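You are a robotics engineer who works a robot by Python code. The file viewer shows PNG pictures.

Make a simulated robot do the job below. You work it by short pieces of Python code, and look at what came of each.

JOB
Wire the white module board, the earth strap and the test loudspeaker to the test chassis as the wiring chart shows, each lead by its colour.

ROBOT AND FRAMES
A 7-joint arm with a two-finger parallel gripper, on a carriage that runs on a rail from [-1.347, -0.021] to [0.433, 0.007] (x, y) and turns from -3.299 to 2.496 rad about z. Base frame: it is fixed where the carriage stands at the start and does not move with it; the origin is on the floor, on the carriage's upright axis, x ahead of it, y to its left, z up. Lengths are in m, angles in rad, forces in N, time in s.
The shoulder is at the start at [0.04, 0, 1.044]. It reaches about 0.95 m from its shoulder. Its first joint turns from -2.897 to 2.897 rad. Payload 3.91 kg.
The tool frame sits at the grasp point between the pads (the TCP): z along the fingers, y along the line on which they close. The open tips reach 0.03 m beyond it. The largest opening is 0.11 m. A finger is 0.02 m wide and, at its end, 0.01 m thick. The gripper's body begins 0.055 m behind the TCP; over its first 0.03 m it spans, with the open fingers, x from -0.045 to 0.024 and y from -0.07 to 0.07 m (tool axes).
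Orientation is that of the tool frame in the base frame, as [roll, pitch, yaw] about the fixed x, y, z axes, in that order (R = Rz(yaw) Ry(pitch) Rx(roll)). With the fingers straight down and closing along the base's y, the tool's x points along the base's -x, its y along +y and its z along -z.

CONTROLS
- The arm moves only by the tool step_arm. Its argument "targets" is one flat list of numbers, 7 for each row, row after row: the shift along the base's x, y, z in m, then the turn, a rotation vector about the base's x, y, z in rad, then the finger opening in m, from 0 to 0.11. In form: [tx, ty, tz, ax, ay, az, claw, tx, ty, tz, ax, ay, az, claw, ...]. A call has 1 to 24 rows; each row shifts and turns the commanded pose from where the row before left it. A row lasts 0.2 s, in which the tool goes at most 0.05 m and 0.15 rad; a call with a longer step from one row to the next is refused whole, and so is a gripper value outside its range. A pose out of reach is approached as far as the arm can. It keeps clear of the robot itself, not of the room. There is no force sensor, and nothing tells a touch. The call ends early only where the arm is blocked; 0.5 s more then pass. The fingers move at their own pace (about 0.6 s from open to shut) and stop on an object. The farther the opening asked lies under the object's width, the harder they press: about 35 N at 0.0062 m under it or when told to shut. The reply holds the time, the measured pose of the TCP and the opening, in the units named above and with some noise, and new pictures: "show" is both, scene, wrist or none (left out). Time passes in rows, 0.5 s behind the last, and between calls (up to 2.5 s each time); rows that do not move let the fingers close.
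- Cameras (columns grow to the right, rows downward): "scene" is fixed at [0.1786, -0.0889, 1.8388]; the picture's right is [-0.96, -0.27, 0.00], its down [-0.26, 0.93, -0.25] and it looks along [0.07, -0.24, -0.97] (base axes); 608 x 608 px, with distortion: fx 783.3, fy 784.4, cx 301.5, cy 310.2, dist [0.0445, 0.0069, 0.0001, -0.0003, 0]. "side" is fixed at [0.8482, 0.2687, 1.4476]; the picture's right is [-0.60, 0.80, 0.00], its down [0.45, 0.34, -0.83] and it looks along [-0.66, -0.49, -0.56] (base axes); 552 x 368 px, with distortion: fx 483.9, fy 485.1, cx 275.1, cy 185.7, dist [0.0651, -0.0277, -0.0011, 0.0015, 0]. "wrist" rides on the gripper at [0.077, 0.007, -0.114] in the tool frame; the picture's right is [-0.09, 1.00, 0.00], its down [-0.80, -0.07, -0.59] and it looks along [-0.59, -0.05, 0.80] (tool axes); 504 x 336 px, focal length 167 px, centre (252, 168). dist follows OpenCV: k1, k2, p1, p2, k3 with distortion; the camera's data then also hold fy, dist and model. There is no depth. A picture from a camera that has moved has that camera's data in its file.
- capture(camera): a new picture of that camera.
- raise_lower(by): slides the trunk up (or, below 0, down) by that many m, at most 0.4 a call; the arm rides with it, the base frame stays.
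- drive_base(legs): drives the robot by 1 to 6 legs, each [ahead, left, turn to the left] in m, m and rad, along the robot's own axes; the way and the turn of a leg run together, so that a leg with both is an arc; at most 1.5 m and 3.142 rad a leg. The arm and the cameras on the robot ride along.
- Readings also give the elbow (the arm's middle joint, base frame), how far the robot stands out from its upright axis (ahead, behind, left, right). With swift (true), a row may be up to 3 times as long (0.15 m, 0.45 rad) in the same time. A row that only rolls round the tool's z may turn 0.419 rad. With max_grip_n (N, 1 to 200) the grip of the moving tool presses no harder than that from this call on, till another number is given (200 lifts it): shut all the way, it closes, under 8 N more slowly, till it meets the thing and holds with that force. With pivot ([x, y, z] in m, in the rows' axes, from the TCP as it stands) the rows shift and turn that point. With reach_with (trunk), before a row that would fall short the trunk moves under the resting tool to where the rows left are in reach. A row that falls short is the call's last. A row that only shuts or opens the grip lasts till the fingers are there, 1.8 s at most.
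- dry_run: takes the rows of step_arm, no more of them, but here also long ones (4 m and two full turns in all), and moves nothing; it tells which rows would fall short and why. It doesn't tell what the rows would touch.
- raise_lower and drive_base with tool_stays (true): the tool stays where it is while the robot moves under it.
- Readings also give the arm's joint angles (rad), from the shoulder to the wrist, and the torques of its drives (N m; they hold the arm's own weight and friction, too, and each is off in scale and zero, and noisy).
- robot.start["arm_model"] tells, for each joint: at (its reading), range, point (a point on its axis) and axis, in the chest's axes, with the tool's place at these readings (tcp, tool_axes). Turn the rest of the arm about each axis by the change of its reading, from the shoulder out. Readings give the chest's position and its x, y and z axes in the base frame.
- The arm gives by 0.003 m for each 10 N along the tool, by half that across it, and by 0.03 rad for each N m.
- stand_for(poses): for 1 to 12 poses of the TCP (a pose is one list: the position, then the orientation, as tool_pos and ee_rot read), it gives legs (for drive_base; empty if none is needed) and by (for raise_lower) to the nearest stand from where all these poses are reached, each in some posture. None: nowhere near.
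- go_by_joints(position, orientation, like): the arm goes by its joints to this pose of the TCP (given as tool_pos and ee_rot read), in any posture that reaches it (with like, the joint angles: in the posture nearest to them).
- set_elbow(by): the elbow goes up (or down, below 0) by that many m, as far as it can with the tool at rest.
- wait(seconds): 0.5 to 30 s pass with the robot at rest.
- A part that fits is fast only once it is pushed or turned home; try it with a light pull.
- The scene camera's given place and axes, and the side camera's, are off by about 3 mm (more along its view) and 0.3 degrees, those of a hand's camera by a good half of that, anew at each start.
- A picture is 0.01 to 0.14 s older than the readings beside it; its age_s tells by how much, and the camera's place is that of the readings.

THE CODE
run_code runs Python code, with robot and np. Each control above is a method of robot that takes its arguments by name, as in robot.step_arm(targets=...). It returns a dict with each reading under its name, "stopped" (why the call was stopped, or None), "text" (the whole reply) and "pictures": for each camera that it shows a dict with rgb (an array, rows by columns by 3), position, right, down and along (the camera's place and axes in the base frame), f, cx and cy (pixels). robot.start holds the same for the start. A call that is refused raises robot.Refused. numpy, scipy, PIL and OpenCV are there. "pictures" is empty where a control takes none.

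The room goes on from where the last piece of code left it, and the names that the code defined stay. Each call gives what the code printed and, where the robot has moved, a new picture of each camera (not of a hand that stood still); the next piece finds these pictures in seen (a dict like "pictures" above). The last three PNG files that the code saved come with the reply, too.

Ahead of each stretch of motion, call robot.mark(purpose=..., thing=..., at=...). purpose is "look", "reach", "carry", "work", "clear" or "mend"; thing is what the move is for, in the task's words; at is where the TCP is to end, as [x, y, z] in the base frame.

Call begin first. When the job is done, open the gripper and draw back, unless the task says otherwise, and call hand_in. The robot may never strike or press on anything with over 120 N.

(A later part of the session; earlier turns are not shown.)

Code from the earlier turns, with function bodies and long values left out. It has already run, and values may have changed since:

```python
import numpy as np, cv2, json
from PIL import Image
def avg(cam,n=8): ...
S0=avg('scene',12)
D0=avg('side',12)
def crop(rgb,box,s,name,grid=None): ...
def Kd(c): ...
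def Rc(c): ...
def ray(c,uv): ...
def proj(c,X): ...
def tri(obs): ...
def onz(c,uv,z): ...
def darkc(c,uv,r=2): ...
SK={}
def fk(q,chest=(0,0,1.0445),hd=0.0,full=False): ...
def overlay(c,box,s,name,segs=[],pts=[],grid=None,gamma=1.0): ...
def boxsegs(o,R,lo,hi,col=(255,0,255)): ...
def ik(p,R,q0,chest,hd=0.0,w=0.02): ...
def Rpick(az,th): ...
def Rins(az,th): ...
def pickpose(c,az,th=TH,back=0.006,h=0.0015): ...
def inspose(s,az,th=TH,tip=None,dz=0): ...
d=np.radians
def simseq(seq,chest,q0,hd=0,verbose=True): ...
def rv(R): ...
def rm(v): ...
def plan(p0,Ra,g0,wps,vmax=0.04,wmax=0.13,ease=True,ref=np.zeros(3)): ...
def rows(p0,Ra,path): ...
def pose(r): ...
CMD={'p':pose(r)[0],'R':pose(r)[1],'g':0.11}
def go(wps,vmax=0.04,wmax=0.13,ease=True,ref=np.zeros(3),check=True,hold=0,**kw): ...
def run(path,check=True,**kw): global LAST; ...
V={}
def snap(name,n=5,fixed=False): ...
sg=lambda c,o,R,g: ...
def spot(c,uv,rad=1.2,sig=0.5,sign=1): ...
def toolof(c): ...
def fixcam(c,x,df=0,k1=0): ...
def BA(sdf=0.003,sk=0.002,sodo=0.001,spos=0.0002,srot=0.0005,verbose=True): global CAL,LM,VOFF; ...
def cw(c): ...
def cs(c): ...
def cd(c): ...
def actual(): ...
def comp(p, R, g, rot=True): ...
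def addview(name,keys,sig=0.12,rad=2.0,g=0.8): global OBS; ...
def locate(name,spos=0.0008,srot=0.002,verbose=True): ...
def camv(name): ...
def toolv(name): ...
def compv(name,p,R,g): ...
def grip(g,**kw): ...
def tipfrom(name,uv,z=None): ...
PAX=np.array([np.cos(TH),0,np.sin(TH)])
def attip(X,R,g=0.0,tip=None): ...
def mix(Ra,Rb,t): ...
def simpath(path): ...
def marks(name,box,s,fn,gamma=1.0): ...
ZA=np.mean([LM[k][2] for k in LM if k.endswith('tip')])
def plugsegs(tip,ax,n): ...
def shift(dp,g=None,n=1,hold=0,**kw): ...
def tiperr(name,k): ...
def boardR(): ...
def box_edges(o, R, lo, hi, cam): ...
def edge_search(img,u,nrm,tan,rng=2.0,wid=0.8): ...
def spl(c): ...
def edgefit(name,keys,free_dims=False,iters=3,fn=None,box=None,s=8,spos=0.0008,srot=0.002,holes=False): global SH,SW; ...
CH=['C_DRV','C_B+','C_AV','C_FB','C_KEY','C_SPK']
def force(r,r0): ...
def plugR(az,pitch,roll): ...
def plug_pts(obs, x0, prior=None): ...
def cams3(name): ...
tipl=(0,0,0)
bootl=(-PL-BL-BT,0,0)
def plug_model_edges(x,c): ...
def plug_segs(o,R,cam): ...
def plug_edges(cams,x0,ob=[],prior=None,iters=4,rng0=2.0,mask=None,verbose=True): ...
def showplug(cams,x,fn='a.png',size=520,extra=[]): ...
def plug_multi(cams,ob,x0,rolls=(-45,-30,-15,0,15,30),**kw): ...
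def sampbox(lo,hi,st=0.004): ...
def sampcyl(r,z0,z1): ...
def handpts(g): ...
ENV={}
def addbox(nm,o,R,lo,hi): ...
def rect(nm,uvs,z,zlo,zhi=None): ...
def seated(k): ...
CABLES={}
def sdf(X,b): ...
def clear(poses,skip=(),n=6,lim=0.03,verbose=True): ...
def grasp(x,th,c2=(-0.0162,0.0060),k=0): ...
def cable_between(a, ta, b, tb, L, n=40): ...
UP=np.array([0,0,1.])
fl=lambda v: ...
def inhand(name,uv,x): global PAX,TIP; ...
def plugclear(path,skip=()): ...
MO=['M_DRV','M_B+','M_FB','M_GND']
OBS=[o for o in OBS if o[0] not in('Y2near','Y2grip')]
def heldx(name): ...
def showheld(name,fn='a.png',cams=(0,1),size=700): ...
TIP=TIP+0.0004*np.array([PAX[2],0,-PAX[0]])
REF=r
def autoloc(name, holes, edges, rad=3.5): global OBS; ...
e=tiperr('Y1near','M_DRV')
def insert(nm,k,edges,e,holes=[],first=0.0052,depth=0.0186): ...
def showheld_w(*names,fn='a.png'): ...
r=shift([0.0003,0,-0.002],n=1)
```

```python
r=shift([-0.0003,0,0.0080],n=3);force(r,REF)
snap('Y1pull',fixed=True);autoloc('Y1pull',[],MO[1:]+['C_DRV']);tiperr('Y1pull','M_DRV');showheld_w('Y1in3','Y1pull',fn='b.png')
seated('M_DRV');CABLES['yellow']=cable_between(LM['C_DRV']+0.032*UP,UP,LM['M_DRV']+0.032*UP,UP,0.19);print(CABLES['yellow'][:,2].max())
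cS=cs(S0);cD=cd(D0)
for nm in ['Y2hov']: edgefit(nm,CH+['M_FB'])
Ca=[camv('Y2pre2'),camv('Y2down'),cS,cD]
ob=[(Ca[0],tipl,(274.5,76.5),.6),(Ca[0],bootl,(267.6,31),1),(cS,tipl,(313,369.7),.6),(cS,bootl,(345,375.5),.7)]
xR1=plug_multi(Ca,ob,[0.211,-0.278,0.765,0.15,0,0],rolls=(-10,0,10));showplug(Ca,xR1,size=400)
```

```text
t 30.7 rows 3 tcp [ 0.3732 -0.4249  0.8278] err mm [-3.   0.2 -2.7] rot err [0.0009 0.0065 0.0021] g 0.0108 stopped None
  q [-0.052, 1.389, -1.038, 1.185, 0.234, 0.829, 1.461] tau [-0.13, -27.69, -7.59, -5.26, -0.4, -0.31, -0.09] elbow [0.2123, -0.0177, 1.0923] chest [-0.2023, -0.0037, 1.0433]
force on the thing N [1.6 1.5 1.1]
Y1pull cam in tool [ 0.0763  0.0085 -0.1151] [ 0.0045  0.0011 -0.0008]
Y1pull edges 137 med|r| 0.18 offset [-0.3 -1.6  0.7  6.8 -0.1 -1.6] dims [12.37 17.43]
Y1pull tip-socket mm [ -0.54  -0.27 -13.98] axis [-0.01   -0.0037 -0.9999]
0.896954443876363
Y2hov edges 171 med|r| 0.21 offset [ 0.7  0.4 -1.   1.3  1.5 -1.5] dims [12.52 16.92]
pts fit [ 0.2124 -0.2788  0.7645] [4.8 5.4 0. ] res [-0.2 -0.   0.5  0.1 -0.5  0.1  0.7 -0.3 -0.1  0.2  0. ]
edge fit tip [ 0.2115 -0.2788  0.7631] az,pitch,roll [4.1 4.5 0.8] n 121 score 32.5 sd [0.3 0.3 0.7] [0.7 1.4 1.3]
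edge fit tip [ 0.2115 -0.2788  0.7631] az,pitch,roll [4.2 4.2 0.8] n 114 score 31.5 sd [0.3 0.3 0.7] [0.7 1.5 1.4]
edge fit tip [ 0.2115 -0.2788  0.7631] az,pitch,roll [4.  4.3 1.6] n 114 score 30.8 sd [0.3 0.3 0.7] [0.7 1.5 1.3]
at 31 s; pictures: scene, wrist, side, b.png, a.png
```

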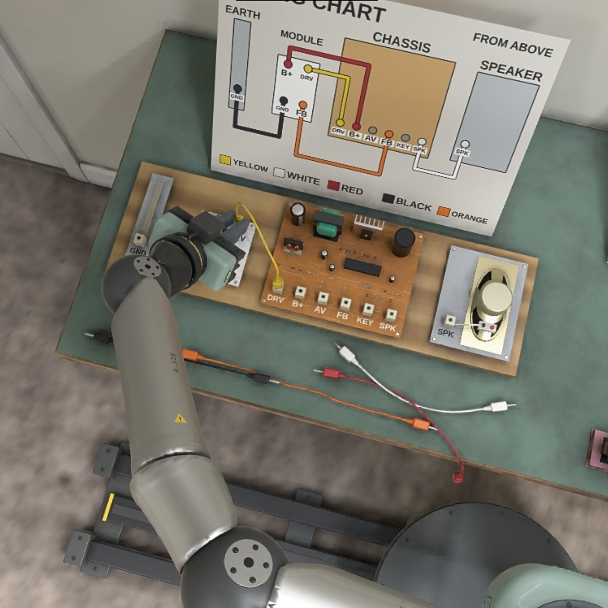

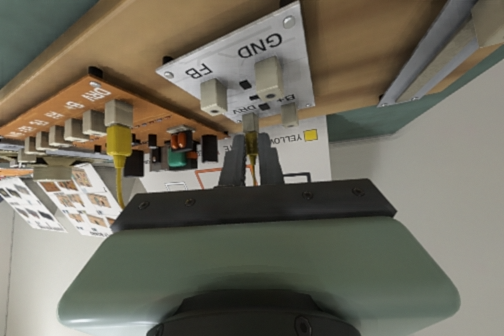

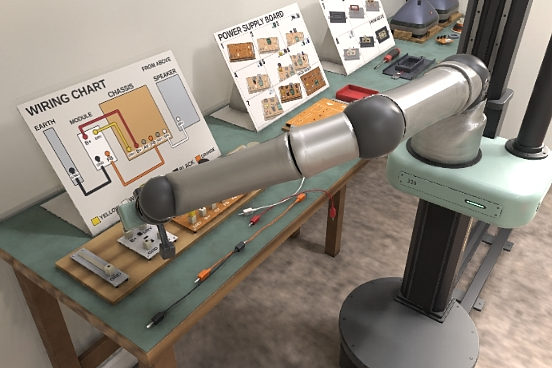

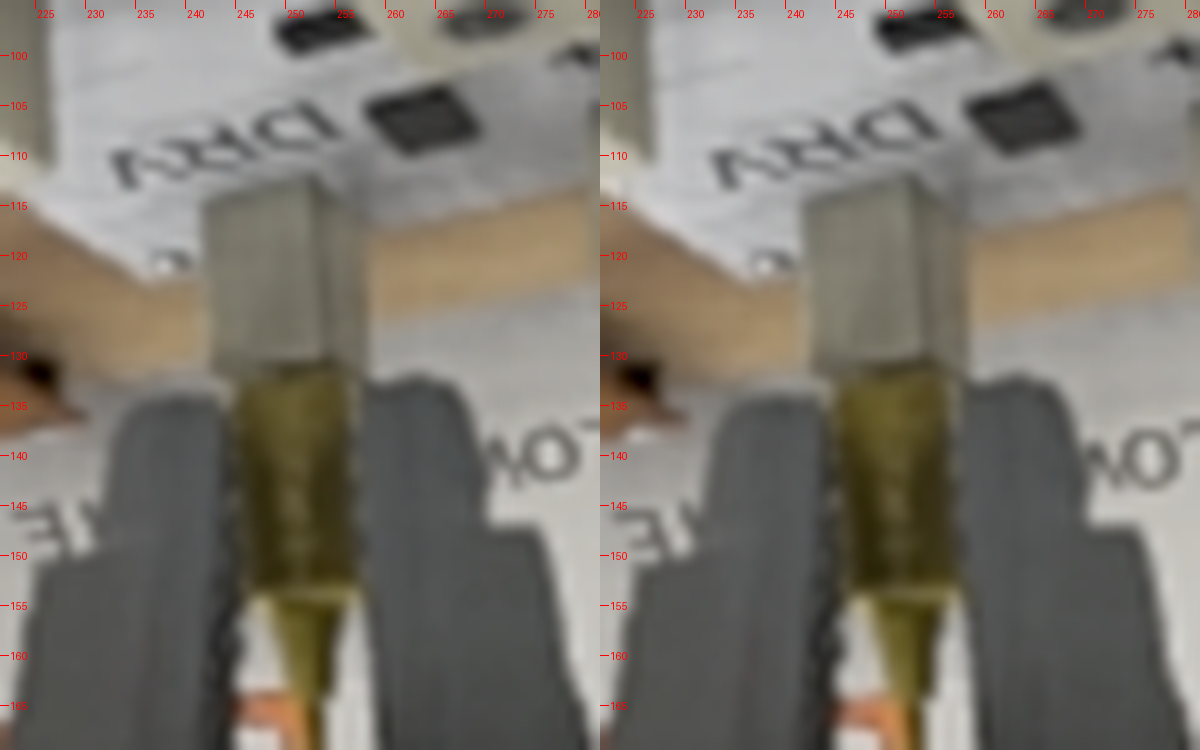

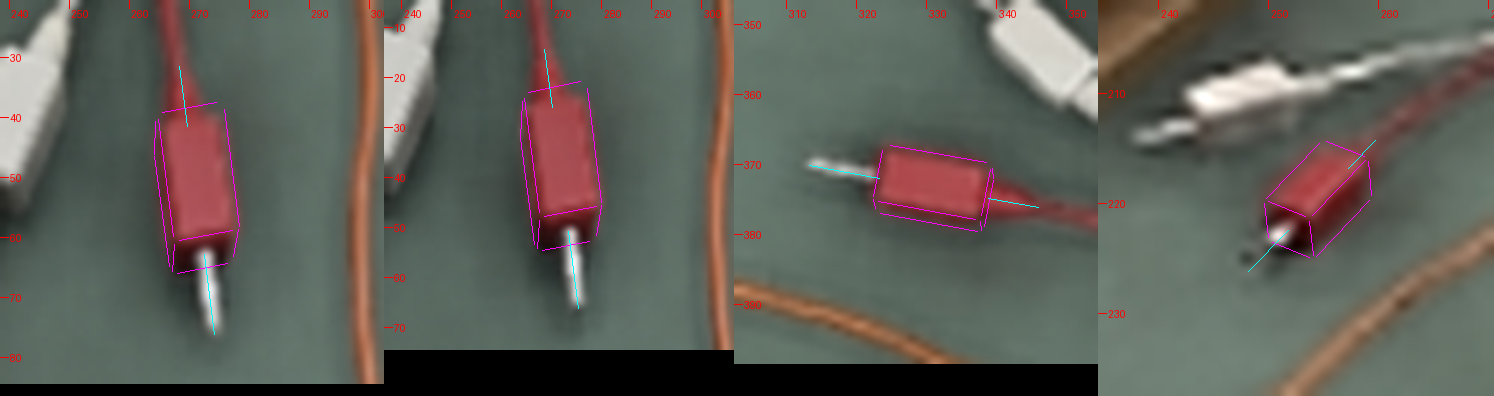

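```python
edgefit('Y2pull2',CH[1:]+['M_FB'])
c=camv('Y2pull2');overlay(c,(0,0,125,100),10,'a.png',plug_segs(xR1[:3],plugR(*xR1[3:]),c)+plug_segs(np.r_[xR1[:2],ZA],plugR(xR1[3],0,0),c)[-2:],grid=5,gamma=0.8)
overlay(camv('Y1down'),(0,60,200,320),4,'b.png',grid=10)
```

```text
Y2pull2 edges 138 med|r| 0.17 offset [ 0.8 -0.7  0.1 -0.7  0.3  0.6] dims [12.43 17.67]
at 31 s; pictures: a.png, b.png
```

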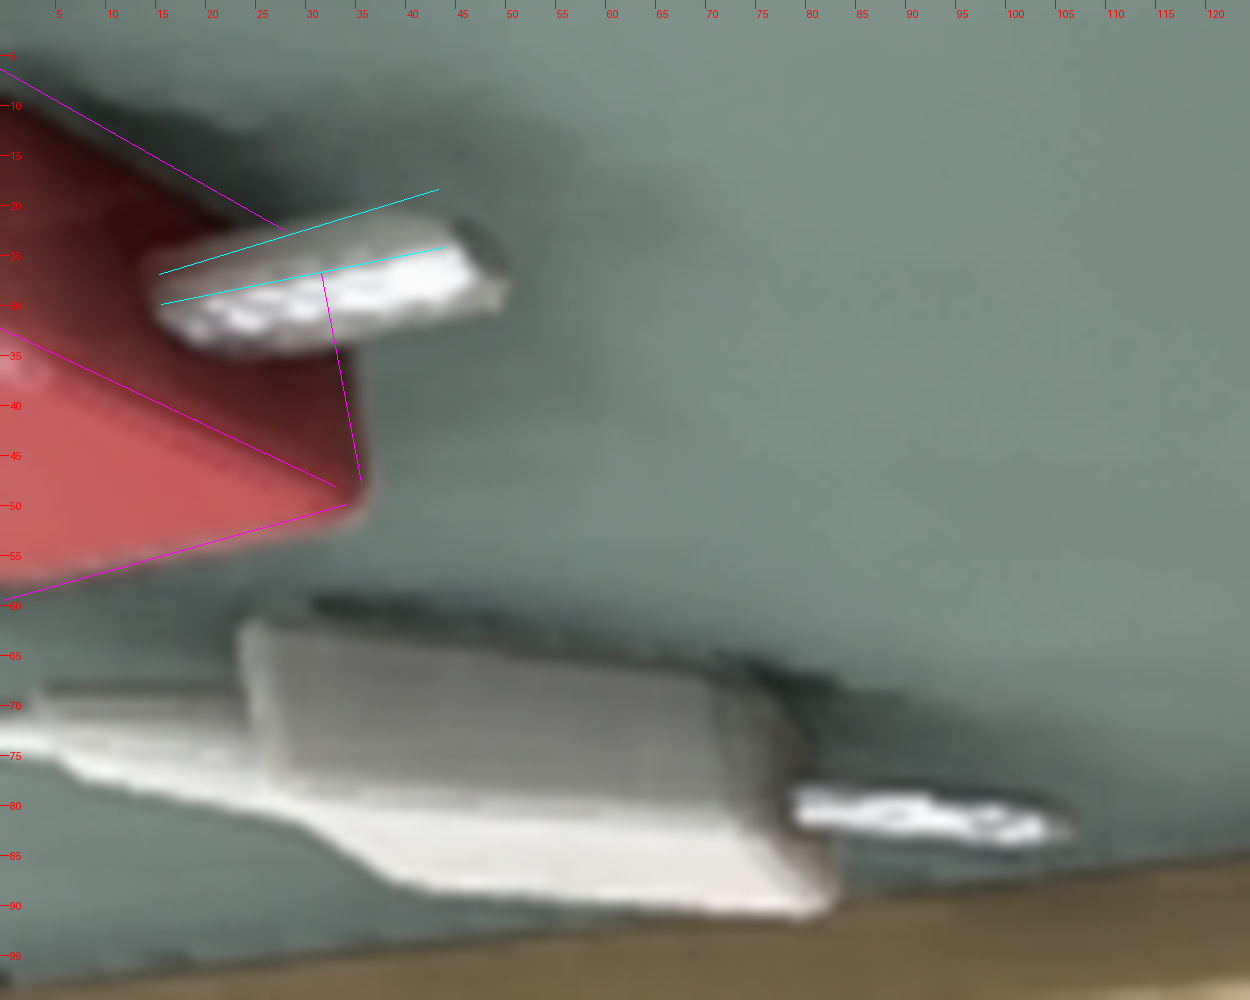

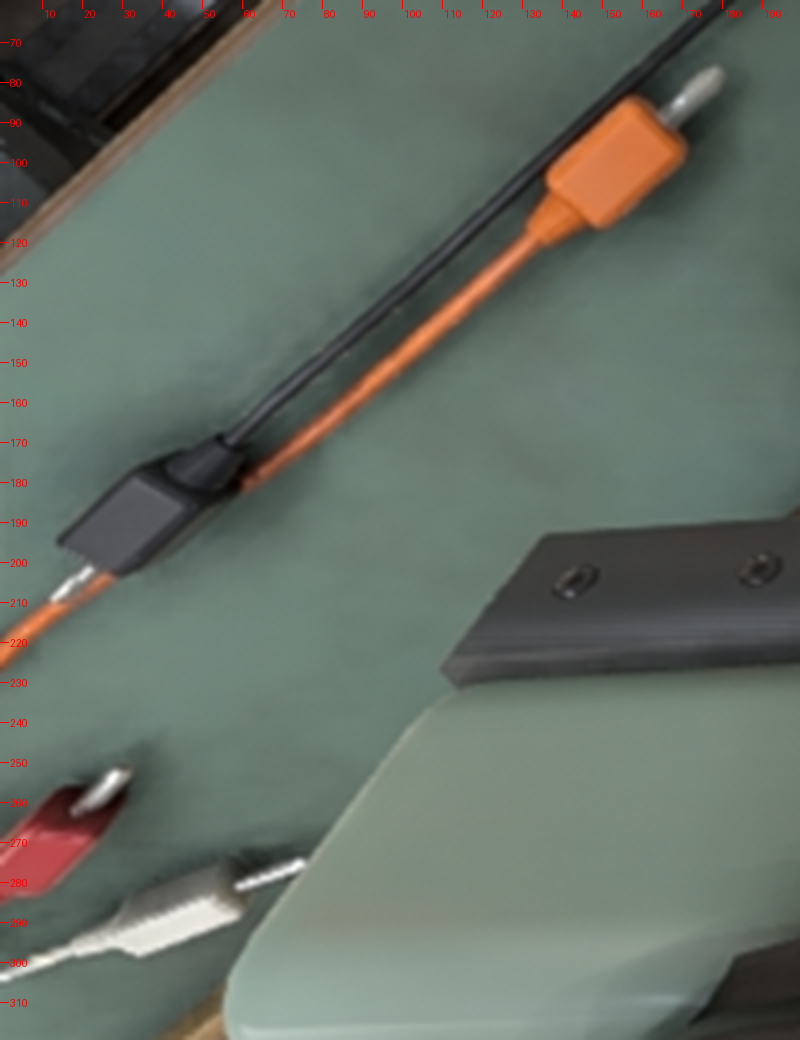

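```python
ZA=0.7655;ZT=0.7595;TH3=d(38)
def flatgrasp(x,th=TH3,h=0.0018): return grasp(np.r_[x[:2],ZA,x[3],0,0],th,(-0.0162,ZT+h+0.02*np.sin(th)-ZA))
def addplug(nm,x): addbox(nm,x[:3],plugR(*x[3:]),(-0.036,-0.006,-0.006),(-0.014,0.006,0.006));CABLES[nm+'pin']=x[:3]-np.outer(np.linspace(0,0.046,16),plugR(*x[3:])[:,0])
xW1=np.r_[LM['W1tip'],d(-28),0,0];addplug('W1',xW1)
pg,Rg=flatgrasp(xR1);clear([(pg,Rg,0.021)])
def transit(pg,Rg,g,via,pre=0.025,back=0.035,vmax=0.04):
    p0,Ra=CMD['p'].copy(),CMD['R'].copy()
    w=[(p0-back*Ra[:,2]+[0,0,0.003],Ra,0.023)]+[(np.array(v,float),mix(Ra,Rg,t),g+0.002) for v,t in via]+[(pg-pre*(0.4*Rg[:,2]+0.6*-UP),Rg,g+0.002)]
    path=plan(p0,Ra,0.022,w,vmax=vmax);print(len(path),'rows');clear(path);simpath(path);print(robot.dry_run(targets=rows(p0,Ra,path[:24]))['text']);return path,w[0][0]
path,pb=transit(pg,Rg,0.021,[((0.36,-0.33,0.885),0.22),((0.26,-0.275,0.87),0.68)])
```

```text
clear mm: f+/table 2.1@0, f-/table 2.1@0, f+/W1 3.4@0, f+/W1pin 9.7@0, body/C_SPK 26.9@0
16 rows
  clear mm: f-/plug@M_DRV 7.5@0, f+/plug@M_DRV 11.3@0, f-/yellow 11.7@0, f+/W1 13.6@15, f+/yellow 16.3@0, f+/W1pin 19.9@15
sim end q [ 0.7   0.66 -0.29  2.35  1.9   0.76  0.33] max step 0.29 min|q6| 0.42 err 0.0
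every row is in reach
at 31 s; pictures: scene, wrist, side
```

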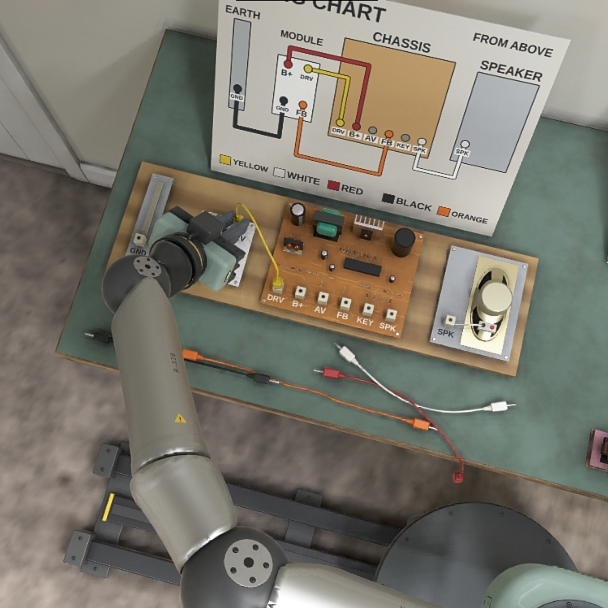

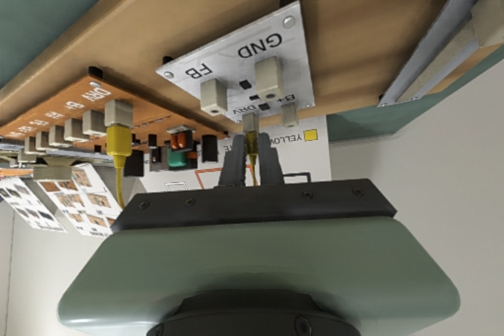

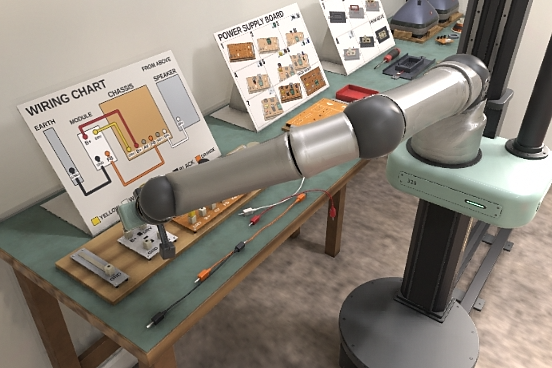

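```python
robot.mark(purpose='clear',thing='yellow plug in module DRV',at=fl(pb))
r=grip(0.022)
robot.mark(purpose='reach',thing='red lead, plug for chassis B+',at=fl(pg))
r=run(path);c=snap('R1pre',fixed=True)
overlay(cw(c),(180,20,440,190),5,'a.png',pts=[LM[k] for k in SK],grid=10)
```

```text
t 31.4 rows 1 tcp [ 0.3754 -0.4238  0.8295] err mm [-0.8  1.3 -1. ] rot err [ 0.0045 -0.0012  0.0008] g 0.0218 stopped None
  q [-0.051, 1.386, -1.037, 1.183, 0.237, 0.829, 1.461] tau [0.99, -26.71, -7.18, -4.17, -0.58, 0.01, -0.06] elbow [0.2149, -0.0174, 1.0952] chest [-0.2022, -0.0036, 1.0436]
t 35.2 rows 16 tcp [ 0.1617 -0.2837  0.8152] err mm [-1.2 -1.4  1.2] rot err [-0.0013  0.0001 -0.0045] g 0.0227 stopped None
  q [0.649, 0.672, -0.349, 2.351, 1.909, 0.791, 0.34] tau [0.62, -16.91, -0.59, -4.02, 0.13, 0.83, 0.05] elbow [0.0407, -0.1721, 1.3191] chest [-0.2022, -0.0037, 1.0431]
R1pre cam in tool [ 0.0772  0.0069 -0.1143] [-0.001  -0.0014 -0.0007]
at 35 s; pictures: scene, wrist, side, a.png
```

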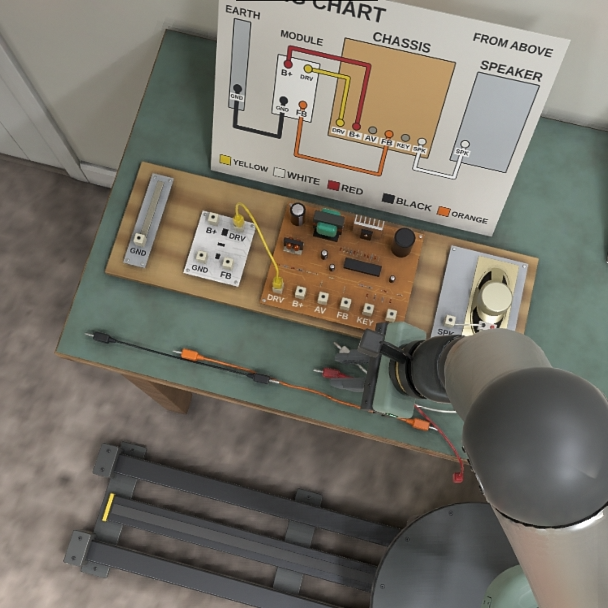

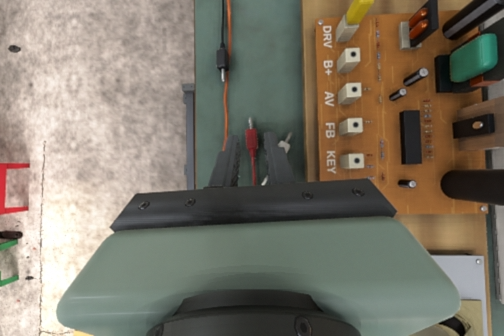

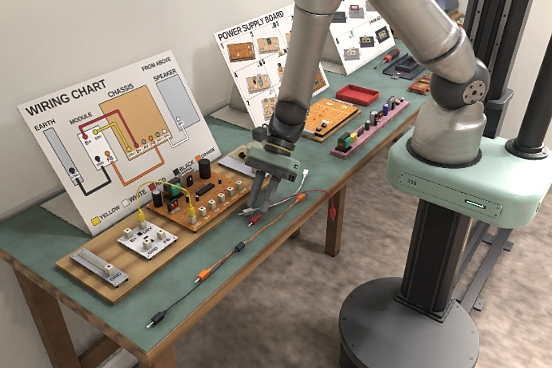

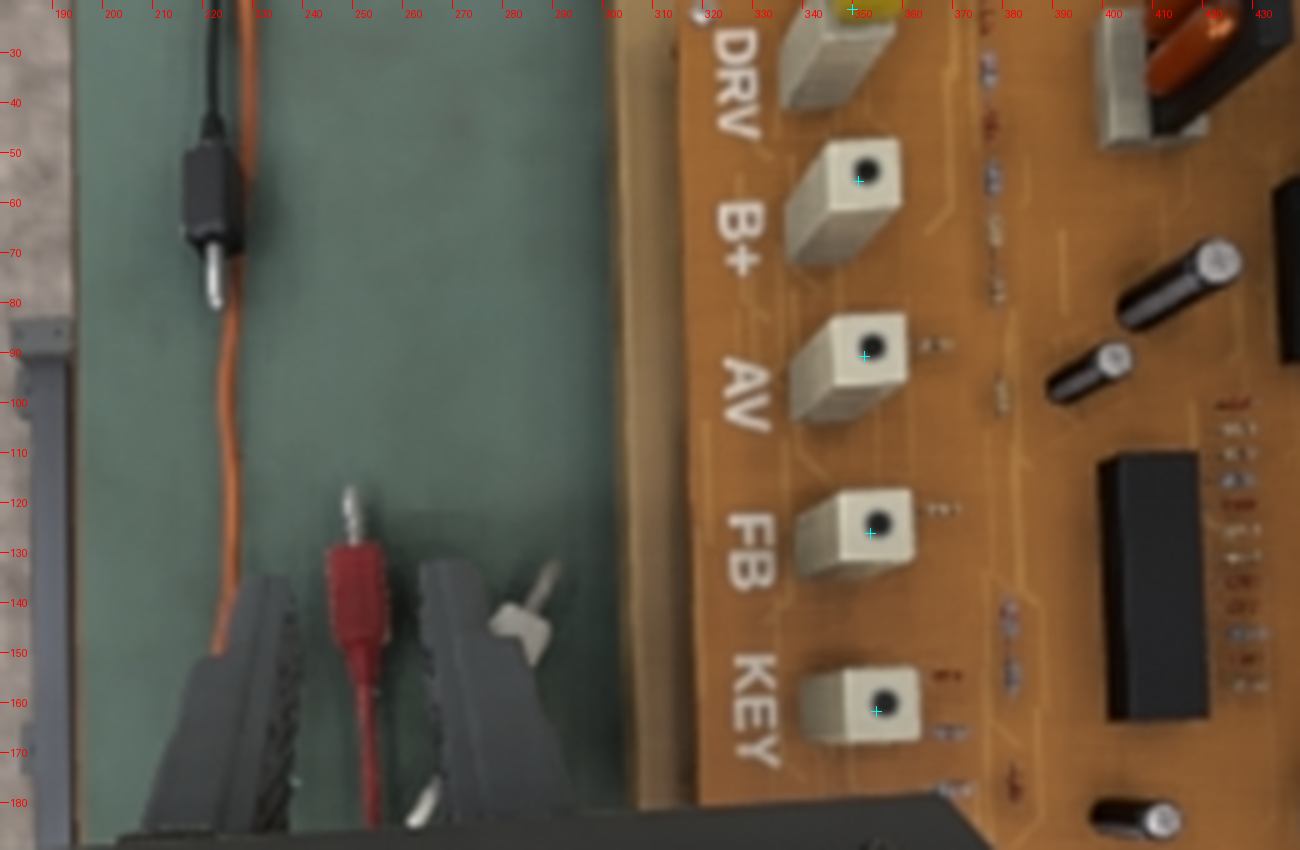

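```python
def refit(drop=('near','in1','in2','in3','pull','pull2')):
    global OBS,ZA
    keep=dict(VOFF);OBS=[o for o in OBS if not o[0].endswith(drop)];L0=dict(LM)
    D=BA(spos=0.0008,srot=0.002,sodo=0.002,verbose=False)
    print('moved',np.mean([LM[k]-L0[k] for k in SK],0).round(4),'cal',(CAL[12:]*1e3).round(1),'ZS',LM['C_DRV'][2].round(4),'tips z',LM['Y2tip'][2].round(4),'pitch',np.linalg.norm(LM['C_DRV']-LM['C_SPK']).round(4)/5,'worst',max((np.abs(e).max().round(2),v) for v,e in D.items() if v!='fing'))
    for k,v in keep.items(): VOFF.setdefault(k,v)
autoloc('R1pre',CH[1:5],[]);refit()
ZA=LM['C_DRV'][2]-0.0329;ZT=ZA-0.006;print(ZA)
flat=lambda x:np.array([(x[2]-ZA)/0.0002,x[4]/0.005,x[5]/0.02])
c=camv('R1pre');ob=[(c,tipl,(249.6,116.5),.5),(c,bootl,(252.5,158),1)]
xR1,_=plug_edges([c],np.r_[xR1[:2],ZA,xR1[3],0,0],ob,prior=flat);showplug([c],xR1,'b.png')
pg,Rg=flatgrasp(xR1,h=0.0024);clear([(pg,Rg,0.021)])
r=go([compv('R1pre',pg,Rg,0.021)],vmax=0.012)
c=snap('R1down');autoloc('R1down',CH[1:5],[]);print(((toolv('R1down')[0]-pg)*1e3).round(1));showplug([camv('R1down')],xR1,'a.png',size=700)
```

```text
R1pre offset [-0.9  1.2  0.7  1.   1.2 -0.6] rms px 0.03 4
moved [0.0002 0.     0.0003] cal [ 0.   0.7  0.8 -0.8 -2.3 -0.2  1.5  0.1] ZS 0.7985 tips z 0.7654 pitch 0.03218 worst (np.float64(0.65), 'drive')
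0.7656136305290708
edge fit tip [ 0.2126 -0.2793  0.7657] az,pitch,roll [ 4.5  0.  -1.6] n 33 score 14.5 sd [0.3 0.3 0.2] [0.8 0.3 1.3]
  clear mm: f+/table 2.8@0, f-/table 2.8@0, f+/W1 3.6@0, f+/W1pin 10.0@0, body/C_SPK 26.8@0
t 36.5 rows 4 tcp [ 0.1716 -0.2816  0.7899] err mm [-0.6 -0.3 -0.9] rot err [-0.0046  0.0032 -0.0031] g 0.0213 stopped None
  q [0.642, 0.75, -0.33, 2.316, 1.967, 0.81, 0.291] tau [0.7, -18.22, -1.09, -2.96, 0.18, 0.87, -0.12] elbow [0.0617, -0.1838, 1.2968] chest [-0.2023, -0.0036, 1.0431]
R1down cam in tool [ 0.0763  0.0073 -0.115 ] [0.0029 0.001  0.0005]
R1down offset [-0.3 -0.2  0.1  0.3  0.3  0.5] rms px 0.04 4
[ 0.7  0.7 -1.7]
at 37 s; pictures: scene, wrist, side, b.png, a.png
```

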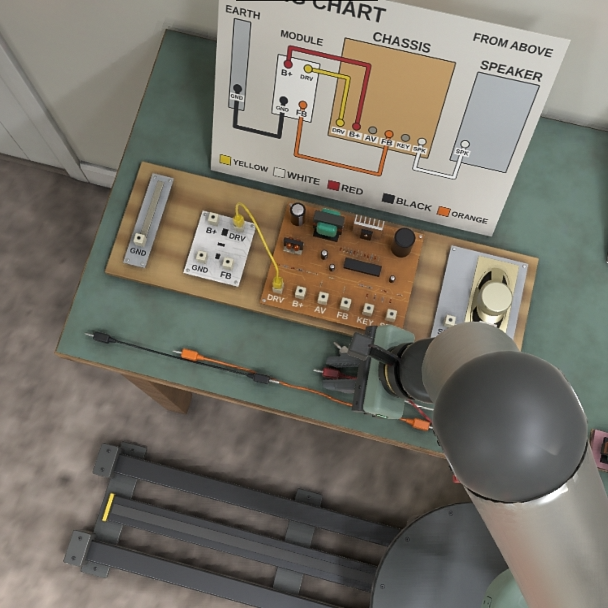

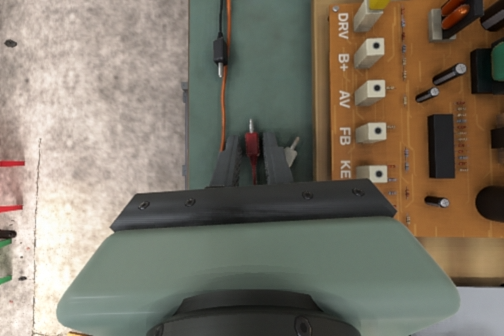

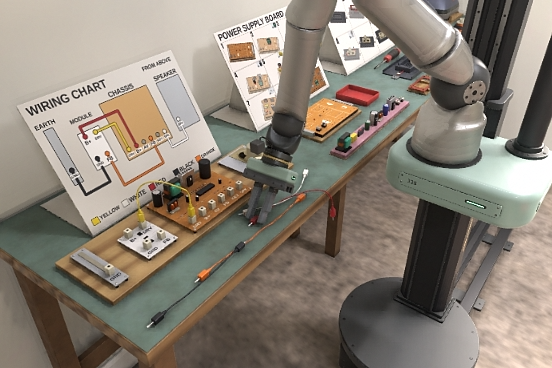

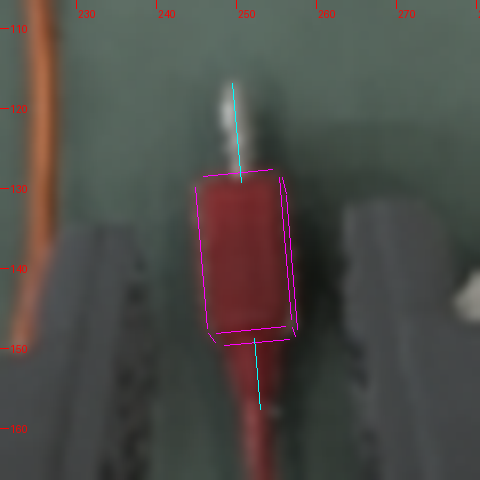

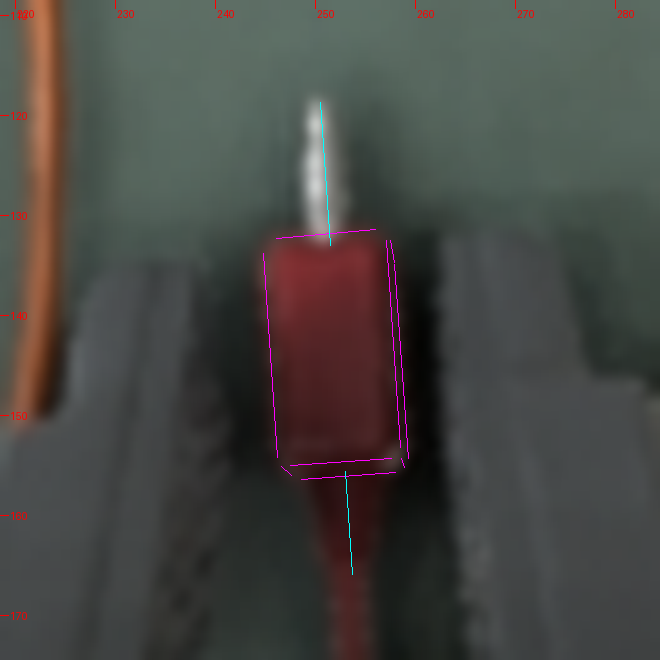

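```python
r=grip(0.0)
c=snap('R1grip');autoloc('R1grip',CH[1:5],[]);showplug([camv('R1grip')],xR1,'a.png',size=700)
```

```text
t 37.1 rows 1 tcp [ 0.1715 -0.2814  0.79  ] err mm [-0.7 -0.1 -0.8] rot err [-0.0028  0.0034 -0.0018] g 0.0109 stopped None
  q [0.642, 0.75, -0.33, 2.316, 1.967, 0.81, 0.291] tau [0.9, -17.98, -0.99, -3.18, 0.22, 0.86, -0.03] elbow [0.0617, -0.1838, 1.2968] chest [-0.2023, -0.0036, 1.0431]
R1grip cam in tool [ 0.0763  0.0071 -0.115 ] [0.001  0.001  0.0006]
R1grip offset [-0.4 -0.1  0.1  0.6  0.3  0.7] rms px 0.06 4
at 37 s; pictures: scene, wrist, side, a.png
```

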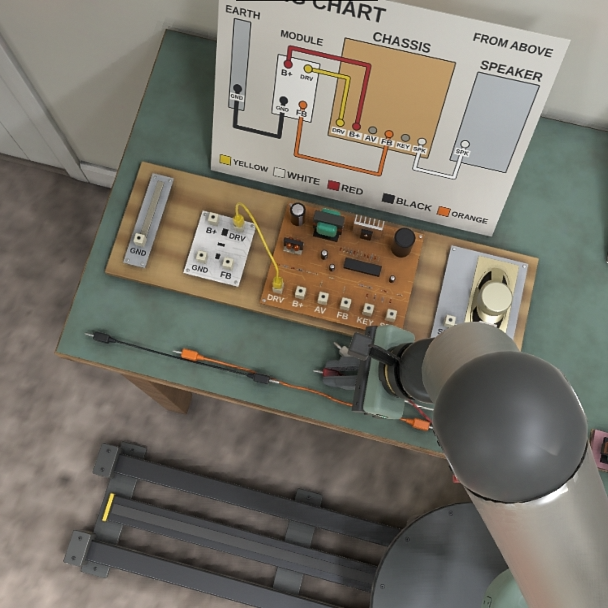

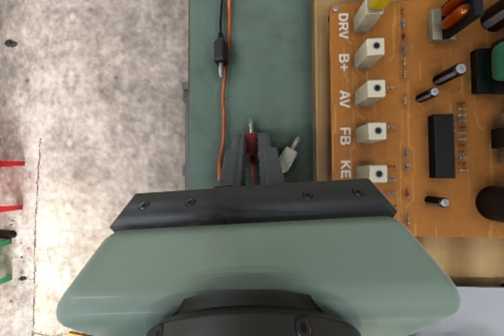

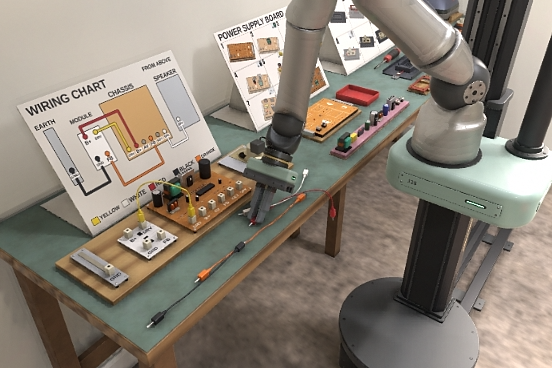

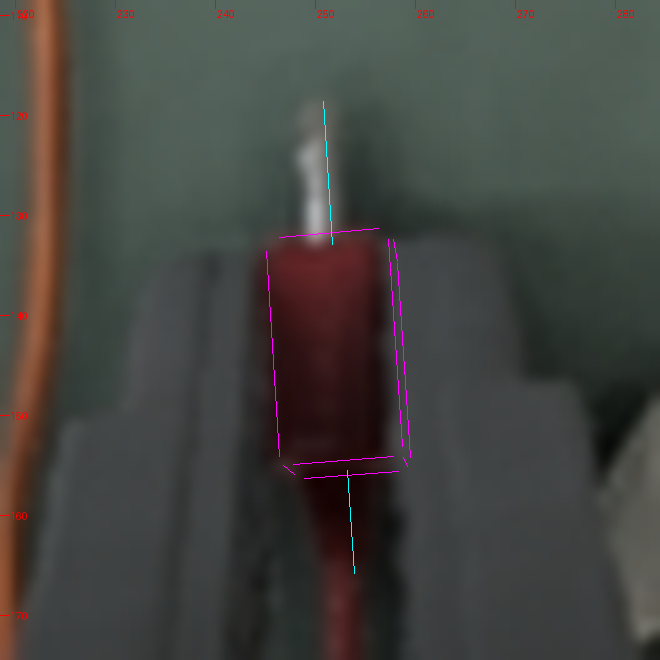

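```python
th=inhand('R1grip',(249.7,118.3),np.r_[xR1[:2],ZA,xR1[3],0,0])
ENV.pop('W1');CABLES.pop('W1pin')
Ri=Rins(d(95),th);Ra=CMD['R'];t0=CMD['p']+Ra@TIP;s=LM['C_B+']
wps=[attip(t0+[0.002,-0.002,0.02],mix(Ra,Ri,0.06)),attip((0.218,-0.315,0.815),mix(Ra,Ri,0.42)),attip((0.228,-0.365,0.822),mix(Ra,Ri,0.8))]
path=plan(CMD['p'],CMD['R'],0,wps,ref=TIP,vmax=0.025,wmax=0.12);print(len(path));simpath(path);clear(path[1:]);plugclear(path[1:])
clear([attip(s-0.014*UP,Ri,0.021)],skip=('C_B+',))
robot.mark(purpose='carry',thing='red plug to chassis B+',at=fl(attip(s-0.014*UP,Ri)[0]))
r=run(path);c=snap('R1mid',fixed=True)
crop(c['scene']['rgb'],(270,260,540,490),4,'a.png',10);crop(c['side']['rgb'],(180,140,350,260),6,'b.png',10)
```

```text
TIP [ 0.0183 -0.      0.0453] theta 38.0 c2 along -0.0159 up 0.007
15
sim end q [-0.22  0.86 -0.94  2.1   0.76  0.12  0.69] max step 0.13 min|q6| 0.12 err 0.0
  clear mm: f-/table 26.5@0, f+/table 28.4@0
  plug clear [(np.float64(22.2), 'C_AV', 13), (np.float64(23.0), 'C_AV', 12), (np.float64(24.6), 'table', 0), (np.float64(25.6), 'C_AV', 11)]
  clear mm: f+/plug@C_DRV 4.3@0, f-/C_AV 5.6@0, f+/C_DRV 5.9@0, f+/yellow 13.2@0, f+/chas 19.4@0, f-/chas 19.4@0
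t 40.5 rows 15 tcp [ 0.2174 -0.3501  0.8676] err mm [-3.3  1.1 -0.7] rot err [-0.0043 -0.0006 -0.0022] g 0.0109 stopped None
  q [-0.22, 0.857, -0.941, 2.112, 0.787, 0.106, 0.667] tau [0.49, -16.84, -6.15, -4.53, 0.09, -0.69, 0.02] elbow [0.1401, 0.0336, 1.2751] chest [-0.2022, -0.0035, 1.0431]
R1mid cam in tool [ 0.0762  0.0084 -0.1148] [ 0.0017 -0.0009  0.001 ]
at 41 s; pictures: scene, wrist, side, a.png, b.png
```

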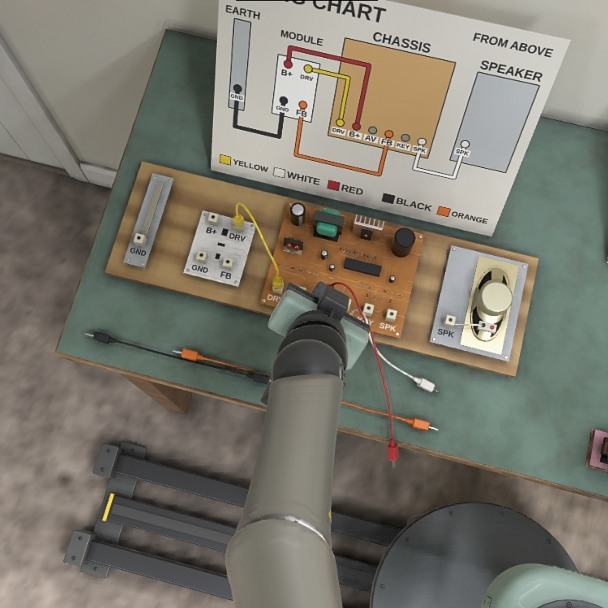

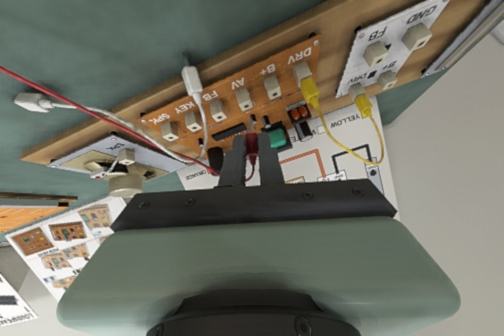

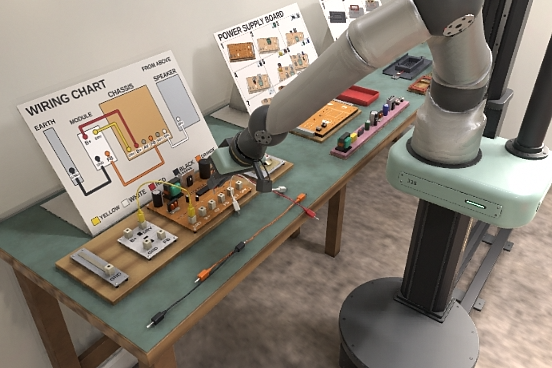

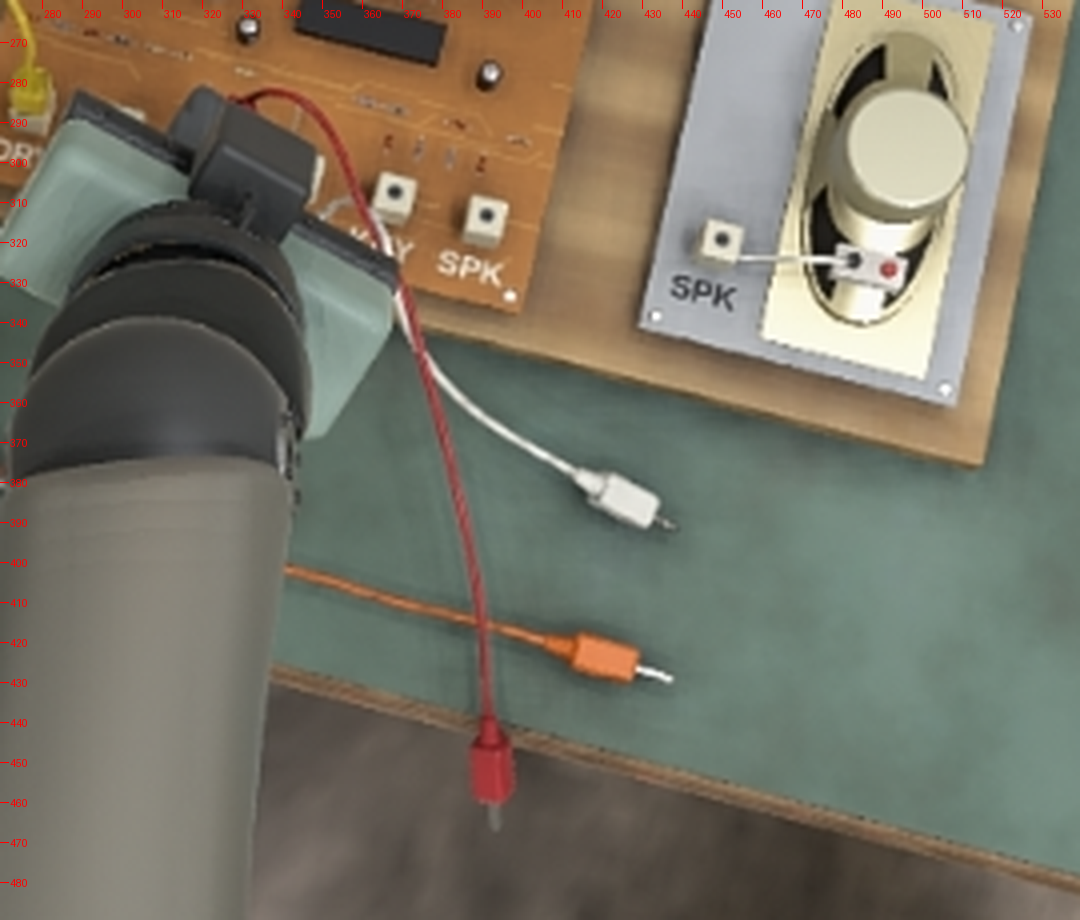

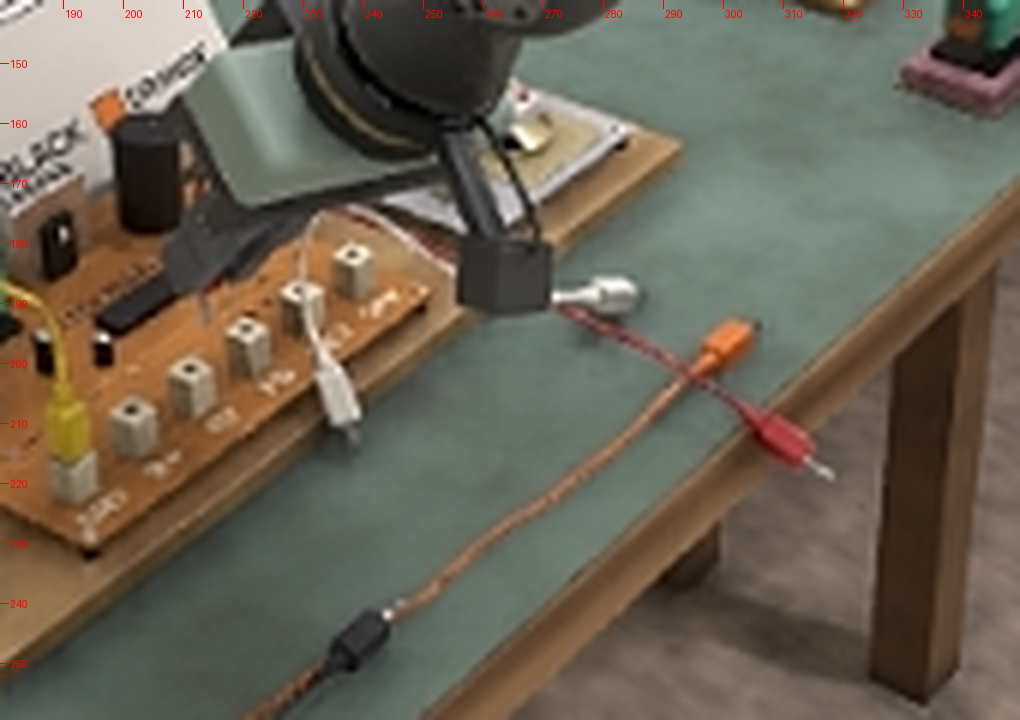

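```python
c=V['R1mid'];g_=lambda im,ga=0.75:(255*(im/255.)**ga).astype(np.uint8)
crop(g_(c['rgb']),(130,100,260,195),10,'a.png',5);crop(g_(c['rgb']),(0,50,215,185),7,'b.png',10);crop(g_(c['scene']['rgb']),(325,275,405,375),11,'c.png',5)
```

```text
at 41 s; pictures: a.png, b.png, c.png
```

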